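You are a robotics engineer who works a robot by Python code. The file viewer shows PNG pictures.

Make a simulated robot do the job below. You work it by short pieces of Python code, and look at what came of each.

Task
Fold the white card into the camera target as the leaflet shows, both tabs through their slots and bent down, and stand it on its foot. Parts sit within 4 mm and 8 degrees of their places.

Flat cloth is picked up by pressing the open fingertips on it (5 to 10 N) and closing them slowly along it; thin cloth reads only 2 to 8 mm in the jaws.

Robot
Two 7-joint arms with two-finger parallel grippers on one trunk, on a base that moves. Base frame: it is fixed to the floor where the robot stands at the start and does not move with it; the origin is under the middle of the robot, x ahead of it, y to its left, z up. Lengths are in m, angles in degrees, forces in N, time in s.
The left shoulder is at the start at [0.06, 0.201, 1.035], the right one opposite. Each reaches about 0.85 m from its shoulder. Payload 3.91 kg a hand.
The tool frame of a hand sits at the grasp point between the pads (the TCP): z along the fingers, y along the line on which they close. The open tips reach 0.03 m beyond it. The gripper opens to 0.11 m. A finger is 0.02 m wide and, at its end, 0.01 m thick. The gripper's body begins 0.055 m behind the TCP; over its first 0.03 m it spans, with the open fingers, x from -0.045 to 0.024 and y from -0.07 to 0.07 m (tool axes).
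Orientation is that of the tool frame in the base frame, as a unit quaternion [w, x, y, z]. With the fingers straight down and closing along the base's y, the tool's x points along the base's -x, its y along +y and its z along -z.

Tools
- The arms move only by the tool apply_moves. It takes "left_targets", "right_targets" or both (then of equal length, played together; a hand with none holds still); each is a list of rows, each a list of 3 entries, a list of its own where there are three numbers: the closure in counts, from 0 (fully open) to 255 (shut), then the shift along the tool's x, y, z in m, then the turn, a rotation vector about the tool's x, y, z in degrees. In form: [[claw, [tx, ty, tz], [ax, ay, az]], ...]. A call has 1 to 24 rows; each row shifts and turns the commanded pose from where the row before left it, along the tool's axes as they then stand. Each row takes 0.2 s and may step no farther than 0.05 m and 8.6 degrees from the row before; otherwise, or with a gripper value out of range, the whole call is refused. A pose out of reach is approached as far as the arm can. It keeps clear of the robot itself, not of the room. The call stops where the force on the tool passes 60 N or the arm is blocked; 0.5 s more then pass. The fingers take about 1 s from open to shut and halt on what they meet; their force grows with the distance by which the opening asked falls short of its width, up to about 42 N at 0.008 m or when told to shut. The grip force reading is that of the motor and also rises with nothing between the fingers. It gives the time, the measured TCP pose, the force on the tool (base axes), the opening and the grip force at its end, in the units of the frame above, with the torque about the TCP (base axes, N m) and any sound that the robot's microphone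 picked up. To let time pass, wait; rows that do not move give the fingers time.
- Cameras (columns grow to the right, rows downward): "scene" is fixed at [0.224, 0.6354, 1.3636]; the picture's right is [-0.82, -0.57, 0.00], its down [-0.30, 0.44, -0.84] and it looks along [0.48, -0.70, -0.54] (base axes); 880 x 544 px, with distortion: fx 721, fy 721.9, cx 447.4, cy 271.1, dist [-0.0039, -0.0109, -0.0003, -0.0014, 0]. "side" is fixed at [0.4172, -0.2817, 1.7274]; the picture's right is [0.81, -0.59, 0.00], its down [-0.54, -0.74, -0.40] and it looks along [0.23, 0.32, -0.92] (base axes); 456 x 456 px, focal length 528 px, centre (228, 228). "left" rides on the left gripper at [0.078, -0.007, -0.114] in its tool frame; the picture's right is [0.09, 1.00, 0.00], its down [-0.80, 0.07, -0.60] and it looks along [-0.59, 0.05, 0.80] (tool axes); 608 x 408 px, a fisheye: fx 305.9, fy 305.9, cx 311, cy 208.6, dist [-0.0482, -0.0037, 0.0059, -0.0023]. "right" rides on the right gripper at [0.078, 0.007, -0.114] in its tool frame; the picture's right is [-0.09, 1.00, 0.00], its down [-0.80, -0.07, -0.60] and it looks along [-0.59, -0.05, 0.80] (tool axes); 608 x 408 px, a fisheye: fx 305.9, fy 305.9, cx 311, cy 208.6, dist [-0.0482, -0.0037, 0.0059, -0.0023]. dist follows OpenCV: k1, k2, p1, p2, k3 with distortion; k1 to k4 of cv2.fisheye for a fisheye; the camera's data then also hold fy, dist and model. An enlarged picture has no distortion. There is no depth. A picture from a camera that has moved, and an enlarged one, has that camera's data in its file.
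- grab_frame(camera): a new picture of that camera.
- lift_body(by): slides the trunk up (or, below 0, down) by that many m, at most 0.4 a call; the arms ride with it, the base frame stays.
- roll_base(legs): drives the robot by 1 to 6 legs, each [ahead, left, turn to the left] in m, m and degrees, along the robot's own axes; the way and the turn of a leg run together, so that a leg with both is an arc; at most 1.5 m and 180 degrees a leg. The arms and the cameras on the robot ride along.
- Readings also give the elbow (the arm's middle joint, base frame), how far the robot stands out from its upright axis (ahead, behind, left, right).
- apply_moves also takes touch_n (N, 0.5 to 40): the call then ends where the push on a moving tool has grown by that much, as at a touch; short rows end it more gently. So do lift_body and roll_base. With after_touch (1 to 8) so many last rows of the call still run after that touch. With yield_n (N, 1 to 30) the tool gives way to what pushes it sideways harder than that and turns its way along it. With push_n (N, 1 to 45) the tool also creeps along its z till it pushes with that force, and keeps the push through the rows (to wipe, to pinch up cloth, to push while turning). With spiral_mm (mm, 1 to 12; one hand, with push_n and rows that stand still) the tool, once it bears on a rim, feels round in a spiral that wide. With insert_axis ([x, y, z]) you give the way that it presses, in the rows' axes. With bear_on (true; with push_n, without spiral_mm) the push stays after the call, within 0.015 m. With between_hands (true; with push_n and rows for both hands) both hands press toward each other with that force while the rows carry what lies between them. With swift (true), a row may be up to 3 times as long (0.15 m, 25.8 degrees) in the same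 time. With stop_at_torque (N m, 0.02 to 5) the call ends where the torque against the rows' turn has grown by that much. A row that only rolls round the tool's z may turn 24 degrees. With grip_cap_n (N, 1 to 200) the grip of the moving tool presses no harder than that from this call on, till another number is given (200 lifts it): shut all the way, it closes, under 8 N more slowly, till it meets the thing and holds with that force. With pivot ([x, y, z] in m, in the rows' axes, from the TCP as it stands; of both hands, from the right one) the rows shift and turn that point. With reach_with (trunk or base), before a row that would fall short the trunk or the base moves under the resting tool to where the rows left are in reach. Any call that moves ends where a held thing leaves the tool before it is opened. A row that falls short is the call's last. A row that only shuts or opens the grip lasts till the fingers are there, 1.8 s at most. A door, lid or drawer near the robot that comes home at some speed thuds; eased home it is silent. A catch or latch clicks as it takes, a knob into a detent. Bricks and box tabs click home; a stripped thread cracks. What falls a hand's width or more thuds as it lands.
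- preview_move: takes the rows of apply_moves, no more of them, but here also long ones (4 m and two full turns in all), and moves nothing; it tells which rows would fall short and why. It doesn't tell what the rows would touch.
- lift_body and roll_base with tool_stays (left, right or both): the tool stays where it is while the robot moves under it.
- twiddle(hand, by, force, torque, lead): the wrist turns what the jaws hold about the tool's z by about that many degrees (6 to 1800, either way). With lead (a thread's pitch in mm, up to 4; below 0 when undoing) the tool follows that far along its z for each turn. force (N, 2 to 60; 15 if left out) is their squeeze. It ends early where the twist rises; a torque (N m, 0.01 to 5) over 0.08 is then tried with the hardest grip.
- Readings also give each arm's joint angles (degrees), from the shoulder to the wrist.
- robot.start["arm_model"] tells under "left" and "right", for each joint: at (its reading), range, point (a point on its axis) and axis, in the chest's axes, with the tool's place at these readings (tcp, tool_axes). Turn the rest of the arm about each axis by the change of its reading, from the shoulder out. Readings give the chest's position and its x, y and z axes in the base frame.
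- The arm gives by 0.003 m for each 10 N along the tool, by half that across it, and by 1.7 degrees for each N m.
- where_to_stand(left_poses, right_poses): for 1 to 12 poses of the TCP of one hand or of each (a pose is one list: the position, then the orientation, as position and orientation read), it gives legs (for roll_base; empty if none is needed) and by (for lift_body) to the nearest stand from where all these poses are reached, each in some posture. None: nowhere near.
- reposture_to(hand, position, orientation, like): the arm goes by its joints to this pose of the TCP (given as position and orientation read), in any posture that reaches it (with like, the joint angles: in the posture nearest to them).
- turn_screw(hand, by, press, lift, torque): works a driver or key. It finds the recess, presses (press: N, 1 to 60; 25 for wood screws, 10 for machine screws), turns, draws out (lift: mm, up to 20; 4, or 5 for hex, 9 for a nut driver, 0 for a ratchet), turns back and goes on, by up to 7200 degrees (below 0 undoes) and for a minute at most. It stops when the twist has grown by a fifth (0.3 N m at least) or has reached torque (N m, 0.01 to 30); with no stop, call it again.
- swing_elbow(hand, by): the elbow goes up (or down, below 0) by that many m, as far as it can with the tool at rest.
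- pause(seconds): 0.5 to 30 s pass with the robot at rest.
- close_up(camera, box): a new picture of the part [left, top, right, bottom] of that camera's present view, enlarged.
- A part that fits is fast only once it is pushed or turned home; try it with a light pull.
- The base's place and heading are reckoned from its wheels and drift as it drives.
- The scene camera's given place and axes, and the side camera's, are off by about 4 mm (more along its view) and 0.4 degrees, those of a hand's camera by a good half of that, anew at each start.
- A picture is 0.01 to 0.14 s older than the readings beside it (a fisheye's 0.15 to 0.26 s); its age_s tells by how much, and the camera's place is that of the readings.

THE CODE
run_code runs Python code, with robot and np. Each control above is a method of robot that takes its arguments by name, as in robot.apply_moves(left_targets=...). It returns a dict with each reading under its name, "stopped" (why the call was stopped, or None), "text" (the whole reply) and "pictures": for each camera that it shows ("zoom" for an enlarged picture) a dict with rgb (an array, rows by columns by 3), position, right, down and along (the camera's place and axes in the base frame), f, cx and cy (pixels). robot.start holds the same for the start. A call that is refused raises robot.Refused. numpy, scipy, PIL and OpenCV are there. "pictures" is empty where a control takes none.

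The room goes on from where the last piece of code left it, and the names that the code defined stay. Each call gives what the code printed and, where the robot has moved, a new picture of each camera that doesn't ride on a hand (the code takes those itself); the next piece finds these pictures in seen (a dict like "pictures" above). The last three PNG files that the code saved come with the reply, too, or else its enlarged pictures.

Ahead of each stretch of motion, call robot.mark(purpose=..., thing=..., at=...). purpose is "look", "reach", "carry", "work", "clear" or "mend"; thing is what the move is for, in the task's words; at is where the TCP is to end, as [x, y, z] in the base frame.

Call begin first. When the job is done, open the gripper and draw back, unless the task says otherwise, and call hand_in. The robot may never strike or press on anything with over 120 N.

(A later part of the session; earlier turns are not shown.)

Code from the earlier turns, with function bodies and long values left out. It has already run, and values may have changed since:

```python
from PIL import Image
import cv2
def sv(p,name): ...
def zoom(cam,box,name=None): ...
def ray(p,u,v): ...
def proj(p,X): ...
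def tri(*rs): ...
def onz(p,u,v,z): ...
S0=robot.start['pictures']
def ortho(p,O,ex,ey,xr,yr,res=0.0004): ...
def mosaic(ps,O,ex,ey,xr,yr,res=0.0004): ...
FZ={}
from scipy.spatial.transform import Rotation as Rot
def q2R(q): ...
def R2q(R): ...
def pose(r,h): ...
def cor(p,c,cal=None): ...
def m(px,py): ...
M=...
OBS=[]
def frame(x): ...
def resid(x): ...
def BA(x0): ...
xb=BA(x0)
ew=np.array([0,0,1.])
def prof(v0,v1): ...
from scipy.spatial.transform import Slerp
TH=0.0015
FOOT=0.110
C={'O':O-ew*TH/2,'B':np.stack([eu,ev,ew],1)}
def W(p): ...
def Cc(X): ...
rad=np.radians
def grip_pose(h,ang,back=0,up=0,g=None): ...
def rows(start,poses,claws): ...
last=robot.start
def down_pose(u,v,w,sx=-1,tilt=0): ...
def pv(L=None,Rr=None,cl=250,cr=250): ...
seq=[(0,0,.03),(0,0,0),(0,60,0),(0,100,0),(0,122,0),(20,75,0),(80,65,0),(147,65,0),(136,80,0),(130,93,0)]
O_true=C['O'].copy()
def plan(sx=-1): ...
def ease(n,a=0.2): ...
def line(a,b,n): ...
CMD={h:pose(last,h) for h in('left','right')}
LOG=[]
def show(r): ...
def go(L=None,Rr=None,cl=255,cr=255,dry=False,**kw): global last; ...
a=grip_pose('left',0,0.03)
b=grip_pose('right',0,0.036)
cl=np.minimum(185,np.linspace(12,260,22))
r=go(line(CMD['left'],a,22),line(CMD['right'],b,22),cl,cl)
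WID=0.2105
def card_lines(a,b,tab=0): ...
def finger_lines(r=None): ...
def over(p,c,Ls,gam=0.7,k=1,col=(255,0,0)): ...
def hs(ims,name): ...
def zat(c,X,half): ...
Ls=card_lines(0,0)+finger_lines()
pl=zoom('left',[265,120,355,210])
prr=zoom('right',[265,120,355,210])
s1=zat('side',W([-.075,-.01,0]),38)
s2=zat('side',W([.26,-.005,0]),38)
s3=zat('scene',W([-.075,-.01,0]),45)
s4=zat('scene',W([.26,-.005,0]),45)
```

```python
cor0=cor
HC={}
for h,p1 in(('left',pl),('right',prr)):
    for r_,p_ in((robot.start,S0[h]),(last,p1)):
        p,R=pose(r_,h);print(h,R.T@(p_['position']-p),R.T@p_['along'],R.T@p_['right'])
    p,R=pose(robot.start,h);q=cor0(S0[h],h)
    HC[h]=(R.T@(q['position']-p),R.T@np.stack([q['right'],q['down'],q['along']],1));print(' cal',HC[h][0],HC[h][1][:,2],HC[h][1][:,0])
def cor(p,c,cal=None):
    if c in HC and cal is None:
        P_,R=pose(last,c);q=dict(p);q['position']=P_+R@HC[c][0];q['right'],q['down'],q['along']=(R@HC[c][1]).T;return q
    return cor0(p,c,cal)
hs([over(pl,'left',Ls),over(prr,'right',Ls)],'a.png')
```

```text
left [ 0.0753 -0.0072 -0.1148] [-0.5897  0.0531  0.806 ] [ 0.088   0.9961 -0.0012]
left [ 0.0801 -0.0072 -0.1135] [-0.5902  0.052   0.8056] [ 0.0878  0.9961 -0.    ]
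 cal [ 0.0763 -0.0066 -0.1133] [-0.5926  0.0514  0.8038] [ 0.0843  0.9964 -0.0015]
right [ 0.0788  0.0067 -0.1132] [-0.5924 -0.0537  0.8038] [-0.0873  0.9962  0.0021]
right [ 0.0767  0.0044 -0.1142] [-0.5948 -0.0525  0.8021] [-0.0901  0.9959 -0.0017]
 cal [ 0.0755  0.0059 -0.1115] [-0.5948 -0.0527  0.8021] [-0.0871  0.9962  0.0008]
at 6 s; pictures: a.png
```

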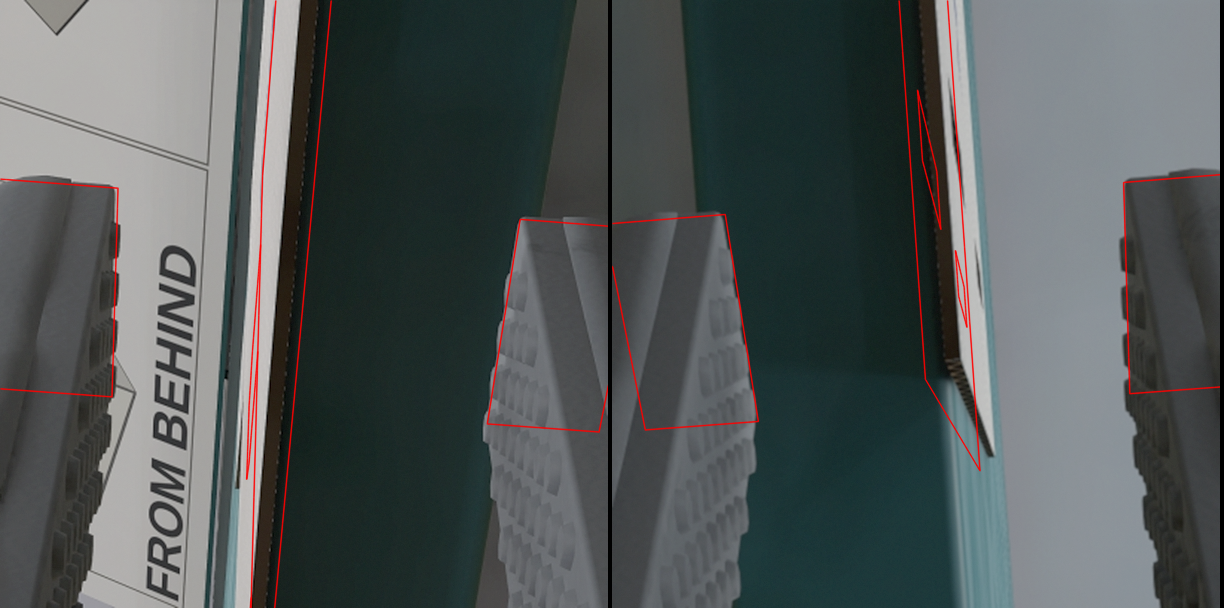

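```python
FL=finger_lines()
def near(p,c,uv):
    pts=np.array([q for l in FL for q in l[:2]]);pr_=proj(cor(p,c),pts);i=np.argmin(np.linalg.norm(pr_-uv,axis=1));print(c,uv,pr_[i]);return pts[i]
for p,c,uv in((s3,'scene',(433,375)),(s3,'scene',(472,315)),(s4,'scene',(471,305)),(s4,'scene',(494,346)),(s1,'side',(371/1.5,405/1.5))):
    X=near(p,c,np.array(uv));OBS.append((c,p,'pt',X,np.array(uv,float),p['f']*.0007/np.linalg.norm(X-p['position'])))
X=np.mean(FL[3][:4],0);OBS.append(('side',s2,'pt',X,proj(cor(s2,'side'),X)[0]+np.array([4,-.5]),2.0))
qr=cor(prr,'right')
resid0=resid
def resid(x):
    O_,e_u,e_v=frame(x)
    return np.concatenate([resid0(x),[(x[2]-0.7518)/.0003],(proj(qr,O_+x[4]*M['bn'][0]*e_u)[0]-np.array([959-612,358]))/8])
xb=BA(xb)
O,eu,ev=frame(xb);C={'O':O-ew*TH/2,'B':np.stack([eu,ev,ew],1)}
for h in('left','right'):
    p,R=pose(robot.start,h);q=cor0(S0[h],h)
    HC[h]=(R.T@(q['position']-p),R.T@np.stack([q['right'],q['down'],q['along']],1))
print('table edge',Cc(onz(cor(s2,'side'),(1300-688)/1.5,410/1.5,0.750)),Cc(onz(cor0(FZ['l2'],'left'),200,157,0.750)),Cc(onz(cor(s4,'scene'),1320-884,103,0.750)))
Ls=card_lines(0,0)+finger_lines()
hs([over(pl,'left',Ls),over(prr,'right',Ls)],'a.png')
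hs([over(s1,'side',Ls,k=1.5),over(s2,'side',Ls,k=1.5)],'b.png')
```

```text
scene [433 375] [433.0507 373.7402]
scene [472 315] [470.7025 312.1053]
scene [471 305] [477.2695 297.6194]
scene [494 346] [500.4278 339.163 ]
side [247.3333 270.    ] [241.0161 266.9939]
card [ 0.5201  0.0047  0.7519  0.1068  1.0121  0.      0.0009 -0.0011] sd [0.0003 0.0003 0.0002 0.0009 0.001  0.0001 0.0002 0.0006] cost 23.82344274334841 108
scene [-0.0041  0.0017  0.0021 -0.0037 -0.0062 -0.0034]
side [-0.0018 -0.0016 -0.0052  0.0022 -0.0003  0.0038]
left [ 0.0005 -0.001  -0.0015 -0.0033 -0.001   0.0036]
right [-0.0007  0.0023  0.0016 -0.0023  0.0018  0.001 ]
table edge [ 0.3037  0.0243 -0.0012] [-0.1978  0.0223 -0.0012] [ 0.3401  0.0223 -0.0012]
at 6 s; pictures: a.png, b.png
```

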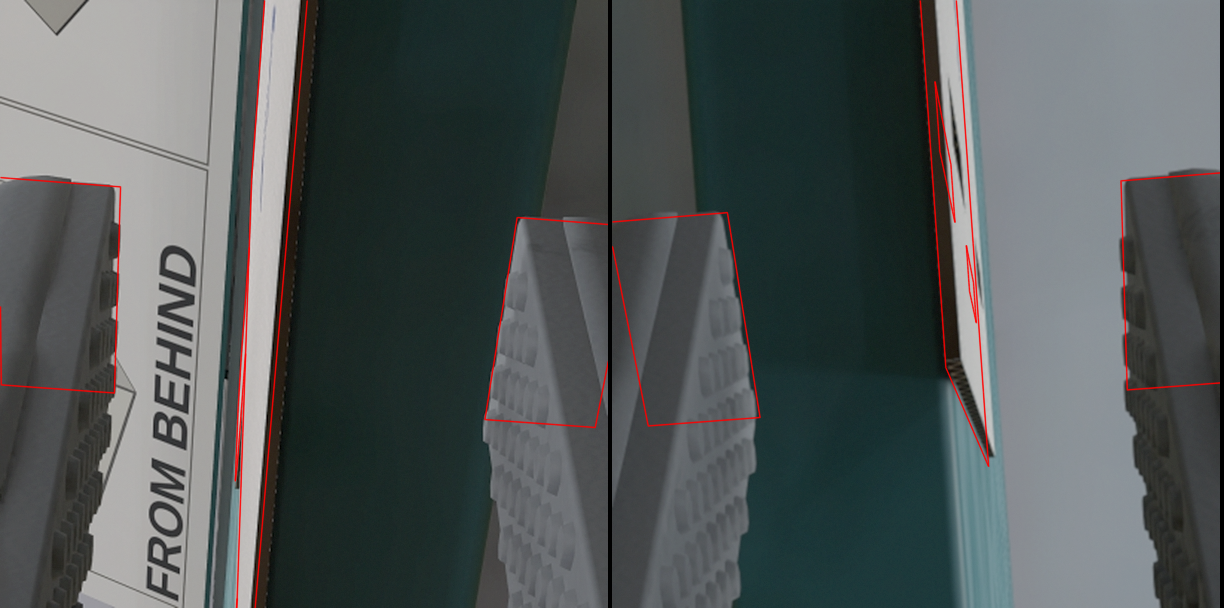

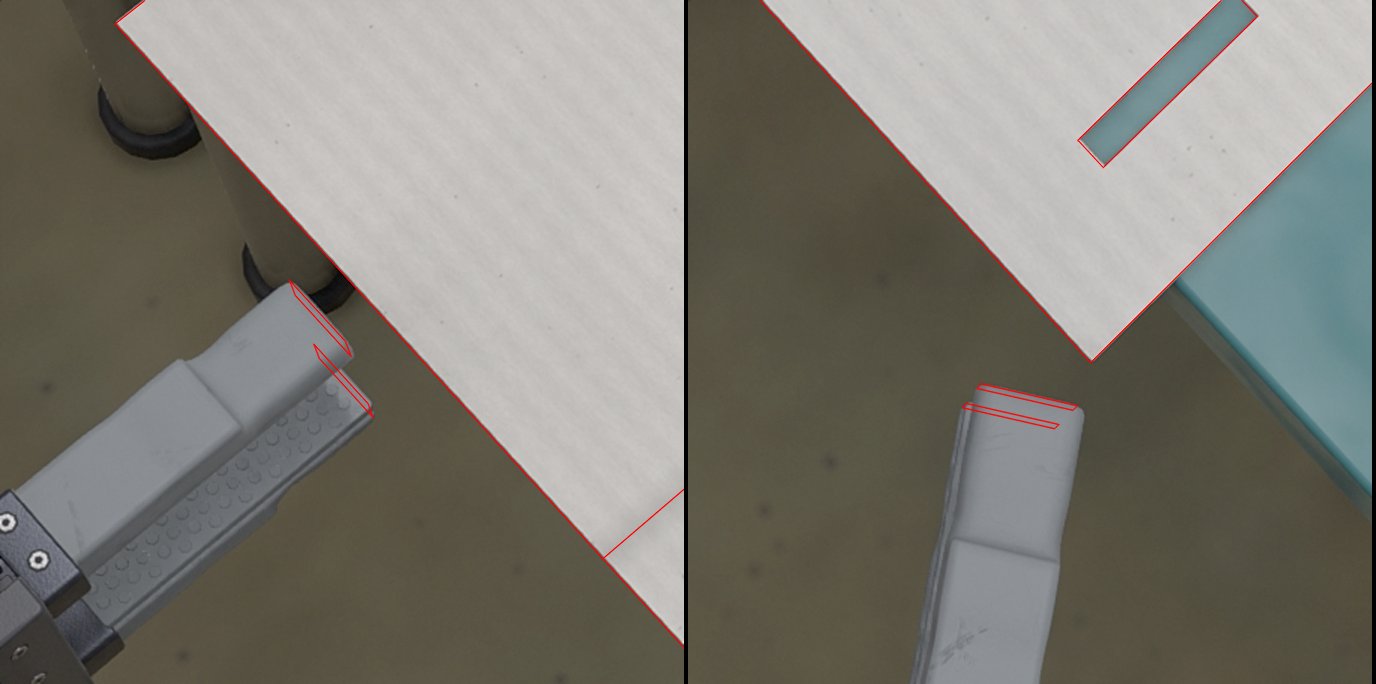

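```python
def sync(*hs_):
    for h in hs_ or('left','right'): CMD[h]=pose(last,h)
sync()
r=go(line(CMD['left'],grip_pose('left',0,up=.0003),6),line(CMD['right'],grip_pose('right',0,up=.0004),6),np.linspace(190,215,6),np.linspace(190,215,6))
F0={h:(np.array(r[h+'_ft_force']),np.array(r[h+'_ft_torque'])) for h in CMD}
ok=r['stopped'] is None and all(-0.0004<Cc(r[h+'_position'])[2]<0.0012 and np.linalg.norm(r[h+'_ft_force'])<3 for h in CMD)
if ok:
    r=go([CMD['left']],[CMD['right']],255,255,grip_cap_n=30)
Ls=card_lines(0,0)+finger_lines()
pl=zoom('left',[265,120,355,210]);prr=zoom('right',[265,120,355,210])
hs([over(pl,'left',Ls),over(prr,'right',Ls)],'a.png')
hs([over(zoom('side',[120,160,370,410]),'side',Ls,k=2)],'b.png')
```

```text
t 7.7 stopped None {}
left uvw [-0.0732 -0.0115  0.0014] err mm [1.7544 0.046  1.1229] deg [ 0.07  0.28 -0.33] F [-0.3  0.1 -0.5] T [-0.02 -0.02 -0.01] open 0.0164 0.1 
   j [-25.3, 94.9, -12.5, 105.4, 32.3, -103.1, 91.4] elbow [0.3643, 0.0585, 1.0603]
right uvw [ 0.2637 -0.0108  0.0007] err mm [0.5398 0.0118 0.3229] deg [-0.31  0.28 -0.37] F [-0.  -0.4 -0.6] T [-0.   -0.03  0.04] open 0.0189 0.0 
   j [56.2, 76.1, 21.1, 88.2, 79.5, 58.1, -85.7] elbow [0.2449, -0.4861, 1.0162]
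at 8 s; pictures: scene, side, a.png, b.png
```

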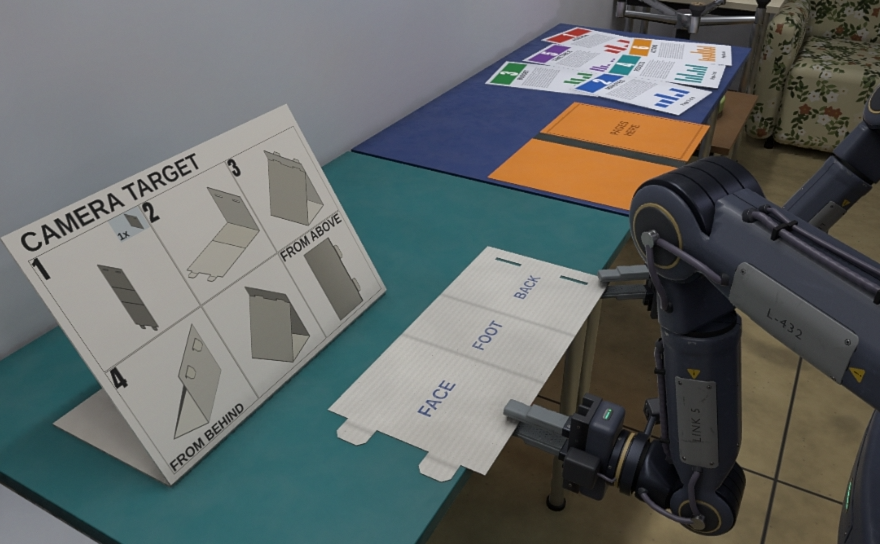

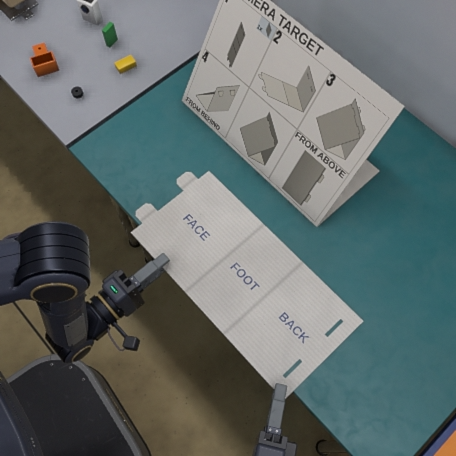

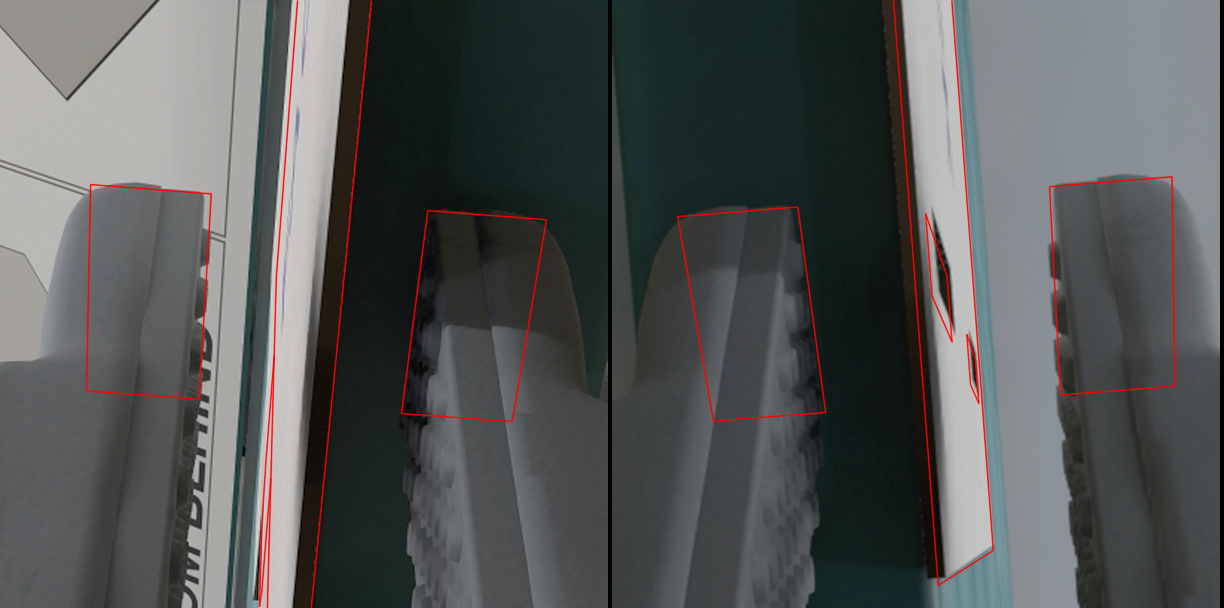

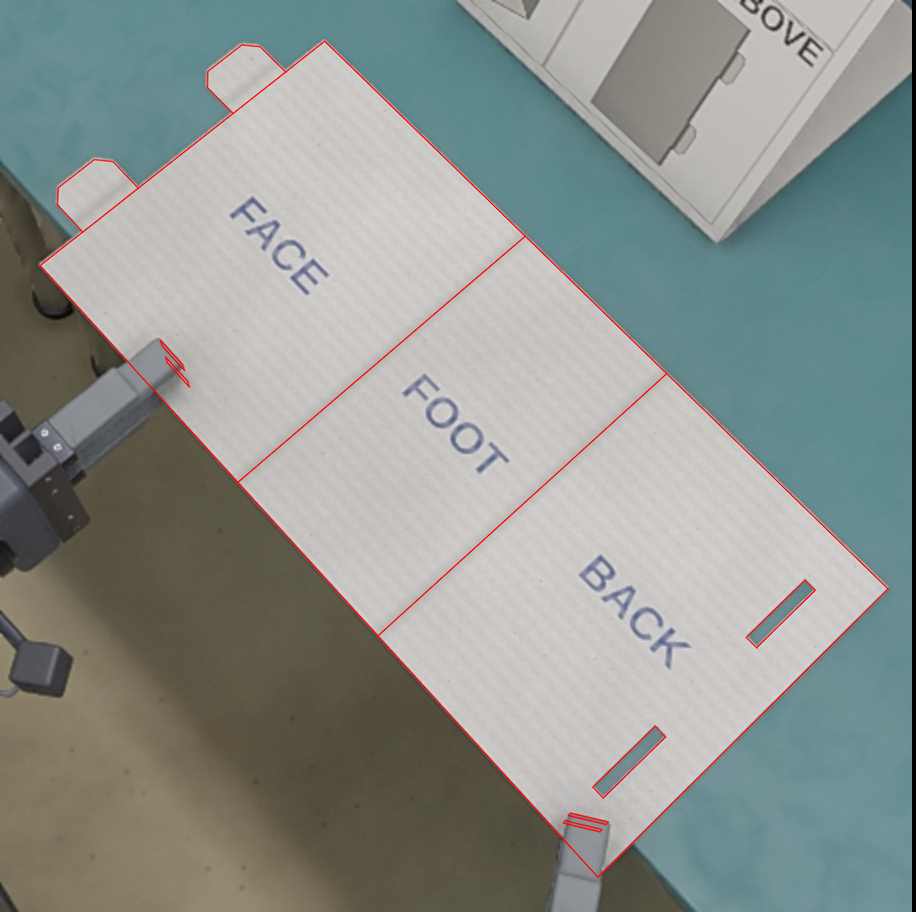

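```python
r=go([CMD['left']],[CMD['right']],255,255,grip_cap_n=30)
Ls=card_lines(0,0)+finger_lines()
pl=zoom('left',[265,120,355,210]);prr=zoom('right',[265,120,355,210])
hs([over(pl,'left',Ls),over(prr,'right',Ls)],'a.png')
s1=zat('side',W([-.075,-.01,0]),38);s2=zat('side',W([.26,-.005,0]),38)
hs([over(s1,'side',Ls,k=1.5),over(s2,'side',Ls,k=1.5)],'b.png')
hs([over(zoom('scene',[320,235,620,495]),'scene',Ls,k=1.5)],'c.png')
```

```text
t 8.9 stopped None {}
left uvw [-0.0732 -0.0113  0.0009] err mm [1.7757 0.2449 0.6229] deg [ 0.12  0.11 -0.27] F [-1.  -0.7  0.6] T [-0.05  0.03  0.  ] open 0.0006 27.6 
   j [-25.2, 94.9, -12.5, 105.4, 32.3, -103.0, 91.4] elbow [0.3659, 0.0547, 1.0545]
right uvw [ 0.2641 -0.0105  0.001 ] err mm [0.8701 0.2781 0.6229] deg [ 0.    0.   -0.41] F [-0.1 -0.7 -0.1] T [ 0.03 -0.01 -0.01] open 0.001 19.9 
   j [56.2, 76.1, 21.2, 88.3, 79.6, 57.9, -86.1] elbow [0.2449, -0.4861, 1.0162]
at 9 s; pictures: scene, side, a.png, b.png, c.png
```

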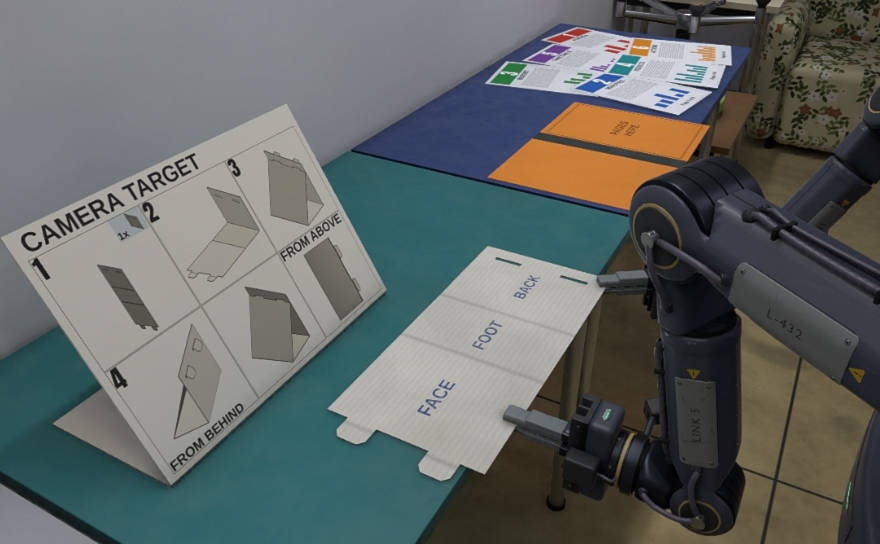

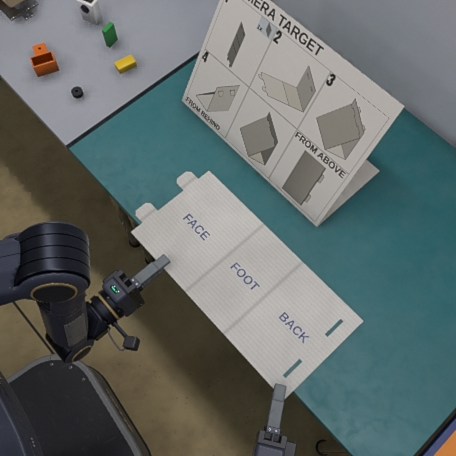

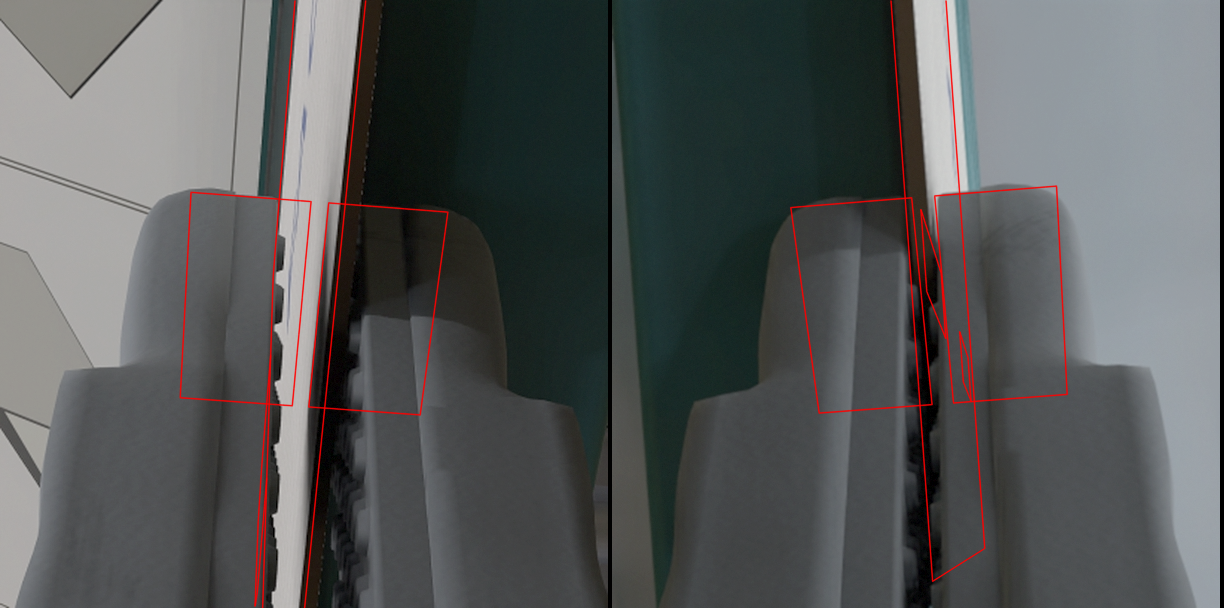

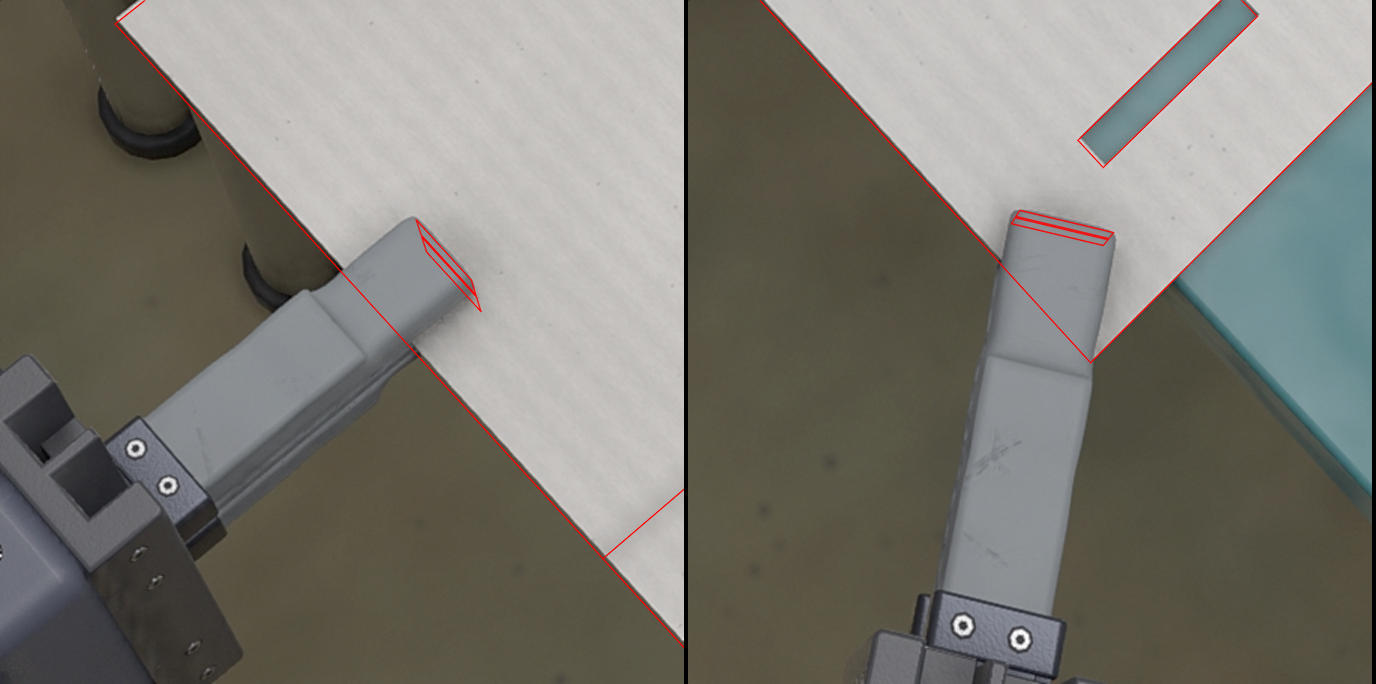

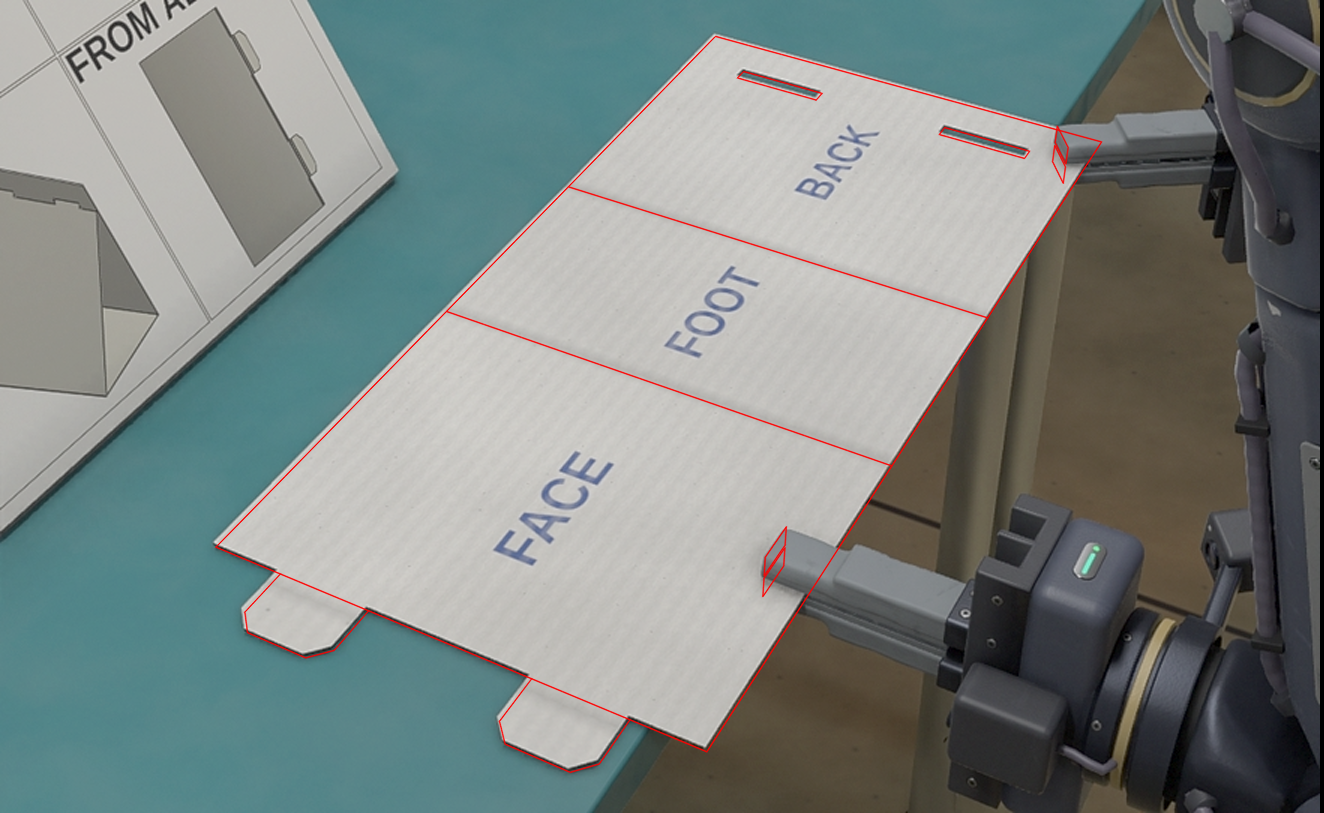

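```python
G={'left':dict(s=0.0737,v=0.0186,yaw=-0.15),'right':dict(s=0.1369,v=0.0141,yaw=-34.7)}
UP=0.0008
CMD['left']=grip_pose('left',0,up=UP);CMD['right']=grip_pose('right',0,up=UP)
robot.mark(purpose='work',thing='white card: fold the BACK up',at=[float(t) for t in grip_pose('right',115)[0]])
r=go(None,[grip_pose('right',45*t,up=UP) for t in ease(9)])
def look(a,b,tab=0):
    Ls=card_lines(a,b,tab)+finger_lines()
    hs([over(zoom('scene',[330,170,630,480]),'scene',Ls,k=1.5)],'a.png')
    hs([over(zoom('side',[130,170,350,390]),'side',Ls,k=2)],'b.png')
    hs([over(robot.grab_frame(camera=c)['pictures'][c],c,Ls,k=1.5) for c in('left','right')],'c.png')
look(0,45)
```

```text
t 11.7 stopped None {}
left uvw [-0.0738 -0.0119  0.0021] err mm [-0.0175 -0.498   1.3229] deg [ 0.01  0.23 -0.12] F [-0.4 -0.4 -0.5] T [-0.09  0.05 -0.04] open 0.0005 27.5 
   j [-25.3, 94.8, -12.4, 105.6, 32.4, -103.0, 91.3] elbow [0.3668, 0.0578, 1.0592]
right uvw [ 0.2206 -0.0117  0.1088] err mm [ 1.7256 -1.106  -0.8562] deg [ 0.04  0.33 -0.17] F [ 0.2 -0.3  0.3] T [ 0.14  0.13 -0.16] open 0.001 20.2 
   j [43.4, 46.3, 24.0, 116.3, 121.9, 31.8, -141.0] elbow [0.2386, -0.4392, 1.1951]
at 12 s; pictures: scene, side, a.png, b.png, c.png
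```

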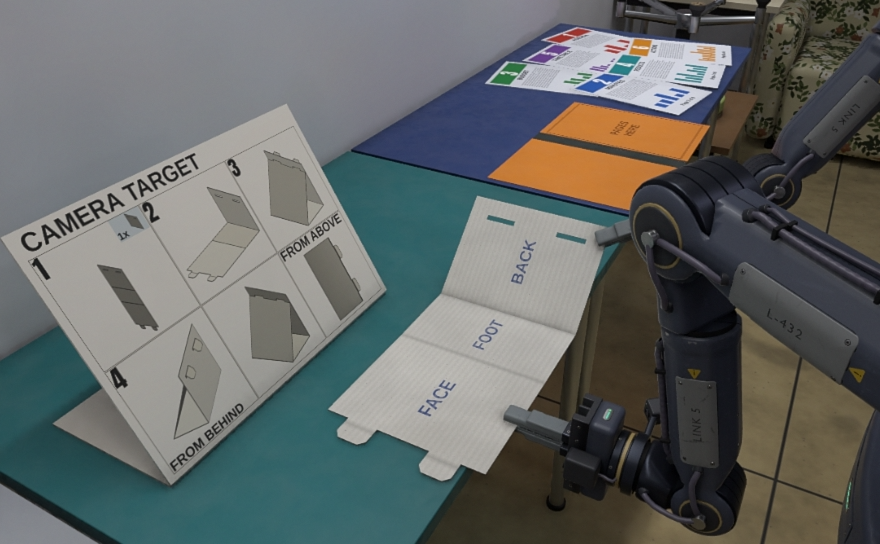

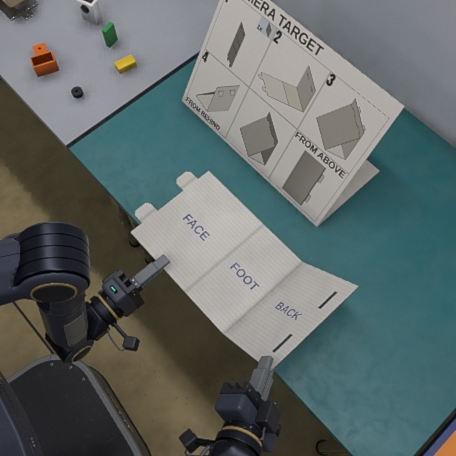

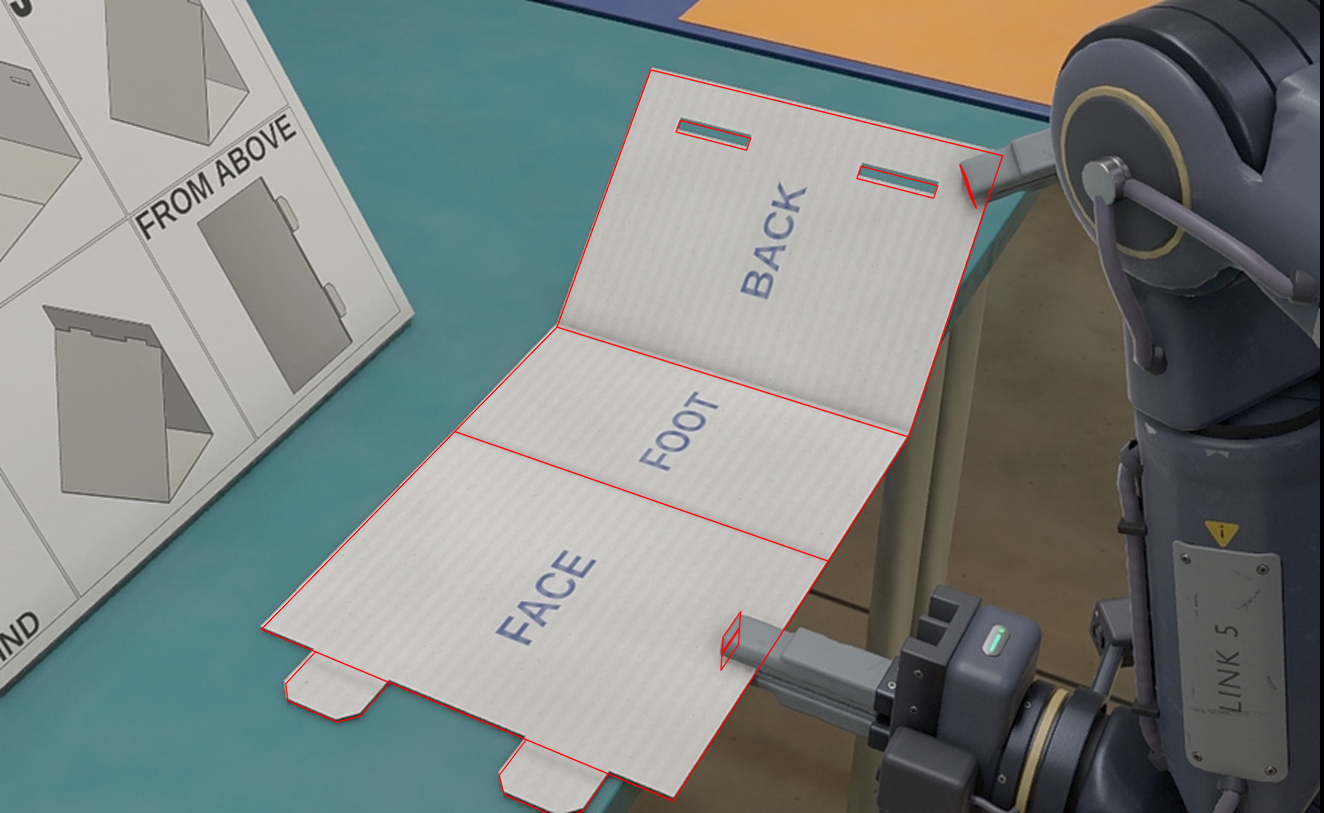

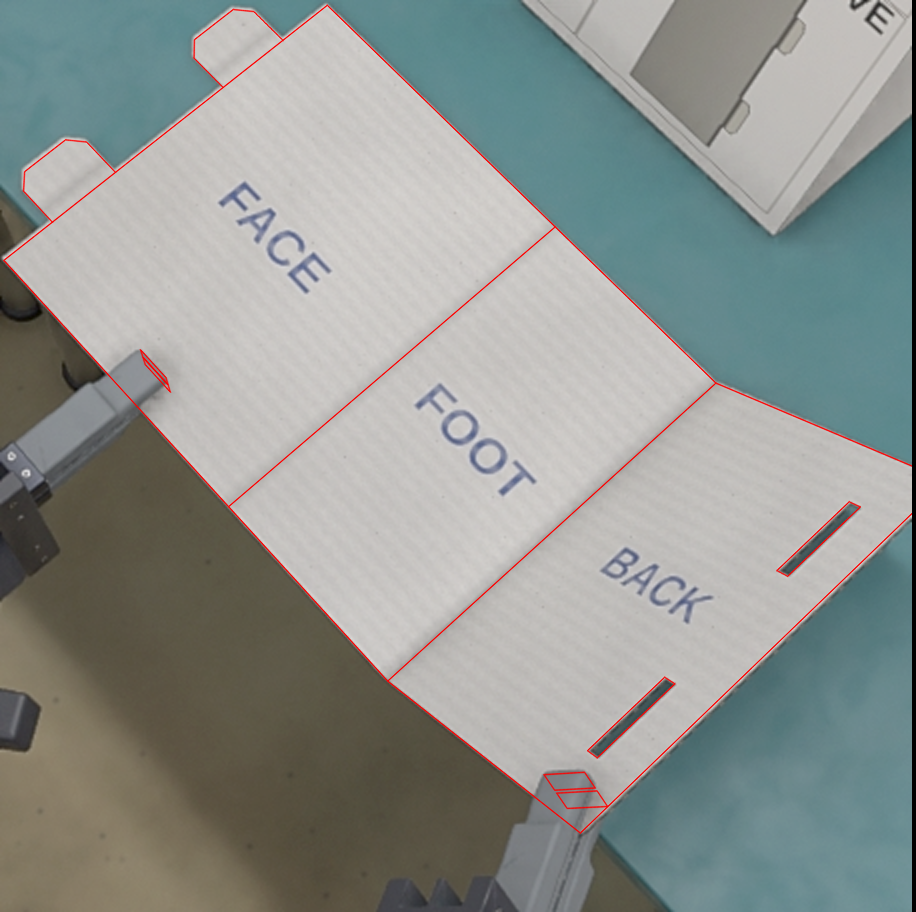

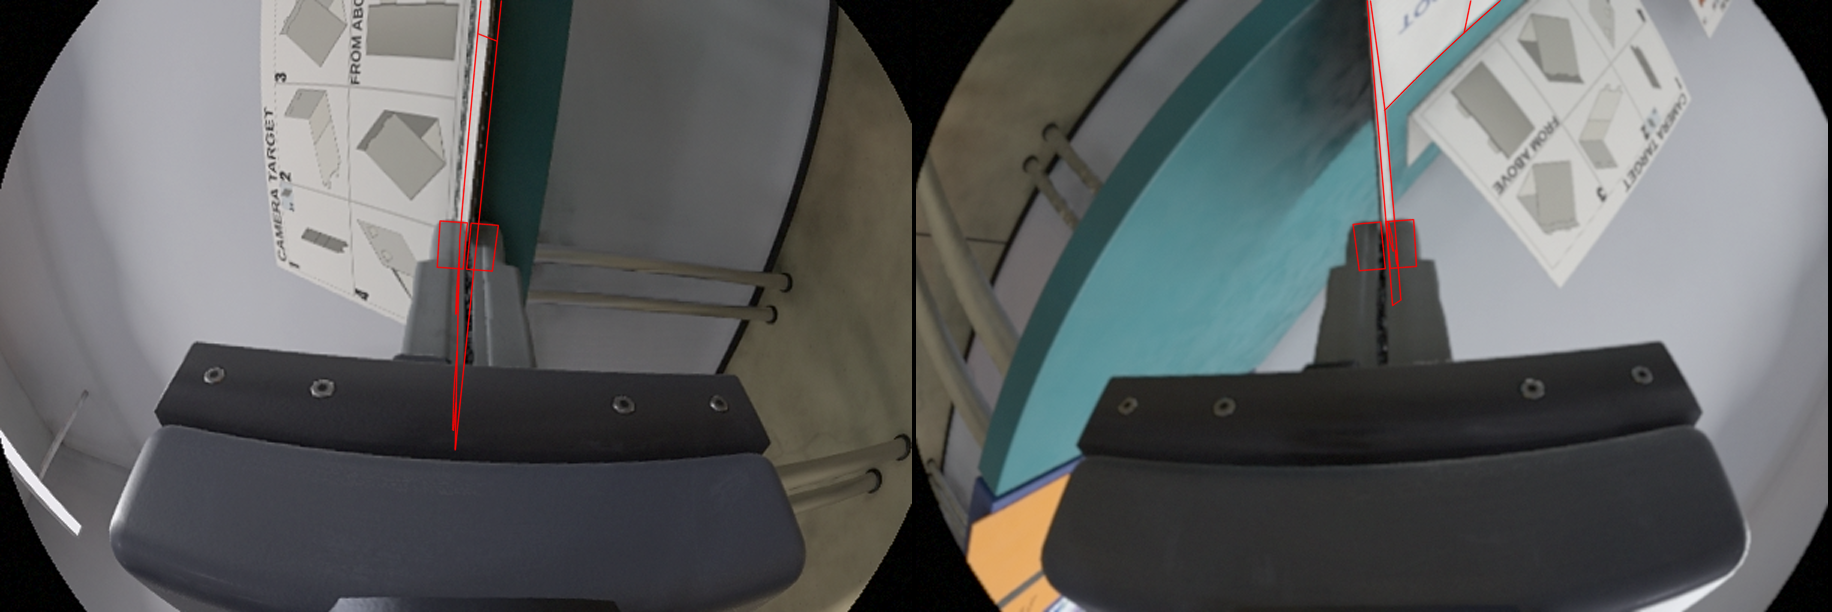

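```python
for top in (105,112,120):
    seq=[(0,60),(0,75),(0,90),(0,100),(0,top),(0,100),(8,88),(20,76),(40,68),(60,64),(80,64),(100,64),(120,64),(135,64),(146,64),(142,70),(136,80),(130,90),(130,94)]
    print(top);pv([grip_pose('left',a,up=UP) for a,b in seq],[grip_pose('right',b,up=UP) for a,b in seq],255,255)
print(last['text'])
```

```text
105
right hand would fall short: row 19 (row 19: the arm would meet the other arm; short by 0.011 m and 4.0 degrees; another posture of the arm reaches the last pose; with reach_with the robot looks for a place from which the rows are in reach)
112
right hand would fall short: row 5, 19 (row 5: the arm would meet the other arm; short by 0.01 m and 4.0 degrees; another posture of the arm reaches the last pose; with reach_with the robot looks for a place from which the rows are in reach)
120
right hand would fall short: row 5 (row 5: the arm would meet the other arm; short by 0.012 m and 5.0 degrees; another posture of the arm reaches the last pose; with reach_with the robot looks for a place from which the rows are in reach)
t: 11.7
left_position: [0.5004, 0.0768, 0.7533]
left_orientation: [0.526, -0.524, 0.475, -0.473]
left_ft_force: [-0.4, 0.4, -0.5]
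left_ft_torque: [0.04, 0.09, -0.04]
left_opening: 0.0005
left_grip_force: 27.5
left_joint angles: [-25.3, 94.8, -12.4, 105.6, 32.4, -103.0, 91.3]
left_elbow: [0.3668, 0.0578, 1.0592]
right_position: [0.532, -0.2159, 0.86]
right_orientation: [0.41, 0.136, 0.825, 0.363]
right_ft_force: [-0.3, -0.2, 0.3]
right_ft_torque: [0.14, -0.13, -0.16]
right_opening: 0.001
right_grip_force: 20.2
right_joint angles: [43.4, 46.3, 24.0, 116.3, 121.9, 31.8, -141.0]
right_elbow: [0.2386, -0.4392, 1.1951]
right joints allow a turn about the tool's z of: [360.0, -40.0]
trunk travel left (down, up): [-0.479, 0.111]
robot x, y, heading: [0.0015, 0.0019, 0.1]
stands out: [0.562, 0.287, 0.293, 0.52]
chest position: [0.002, -0.0017, 1.0351]
chest axes: [[1.0, 0.0, -0.0021], [0.0, 1.0, 0.0011], [0.0021, -0.0011, 1.0]]
at 12 s; pictures: scene, side
```

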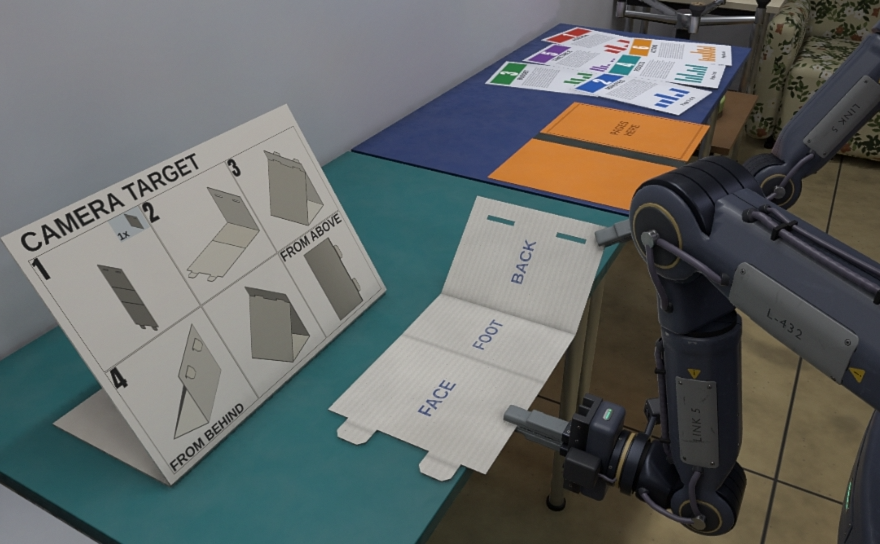

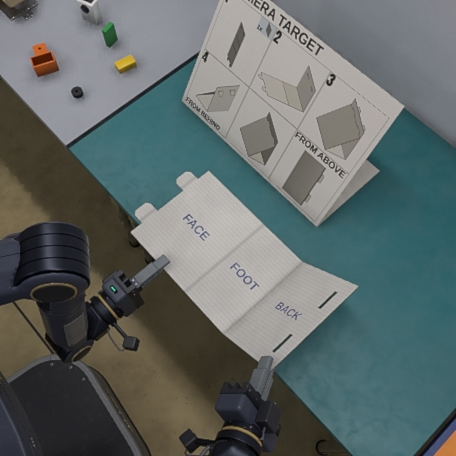

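```python
robot.mark(purpose='work',thing='white card: fold the BACK up',at=[float(t) for t in grip_pose('right',106)[0]])
r=go(None,[grip_pose('right',45+61*t,up=UP) for t in ease(12)])
def moment(r,h):
    c=np.array([FOOT if h=='right' else 0,0,0]);p=Cc(r[h+'_position'])-c
    return (C['B'].T@r[h+'_ft_torque']+np.cross(p,C['B'].T@r[h+'_ft_force']))[1]
if r: print(moment(r,'left'),moment(r,'right'));look(0,106)
```

```text
t 15.3 stopped None {}
left uvw [-0.0753 -0.0129 -0.0002] err mm [-1.5374 -1.5419 -0.9771] deg [-0.05  0.17 -0.18] F [-0.6 -0.5  0.4] T [-0.03  0.04  0.04] open 0.0005 27.2 
   j [-25.2, 95.1, -12.4, 105.2, 32.4, -103.0, 91.2] elbow [0.3652, 0.0566, 1.0585]
right uvw [ 0.0688 -0.0113  0.1477] err mm [ 1.223  -0.7242 -1.0906] deg [ 0.2   0.22 -0.02] F [-0.5 -1.2  1.4] T [0.06 0.07 0.03] open 0.001 20.2 
   j [-78.1, 83.0, -68.9, 121.0, 161.5, 24.5, -119.8] elbow [0.1302, 0.0937, 1.1832]
0.07319497233844753 0.05270484029212086
at 15 s; pictures: scene, side, a.png, b.png, c.png
```

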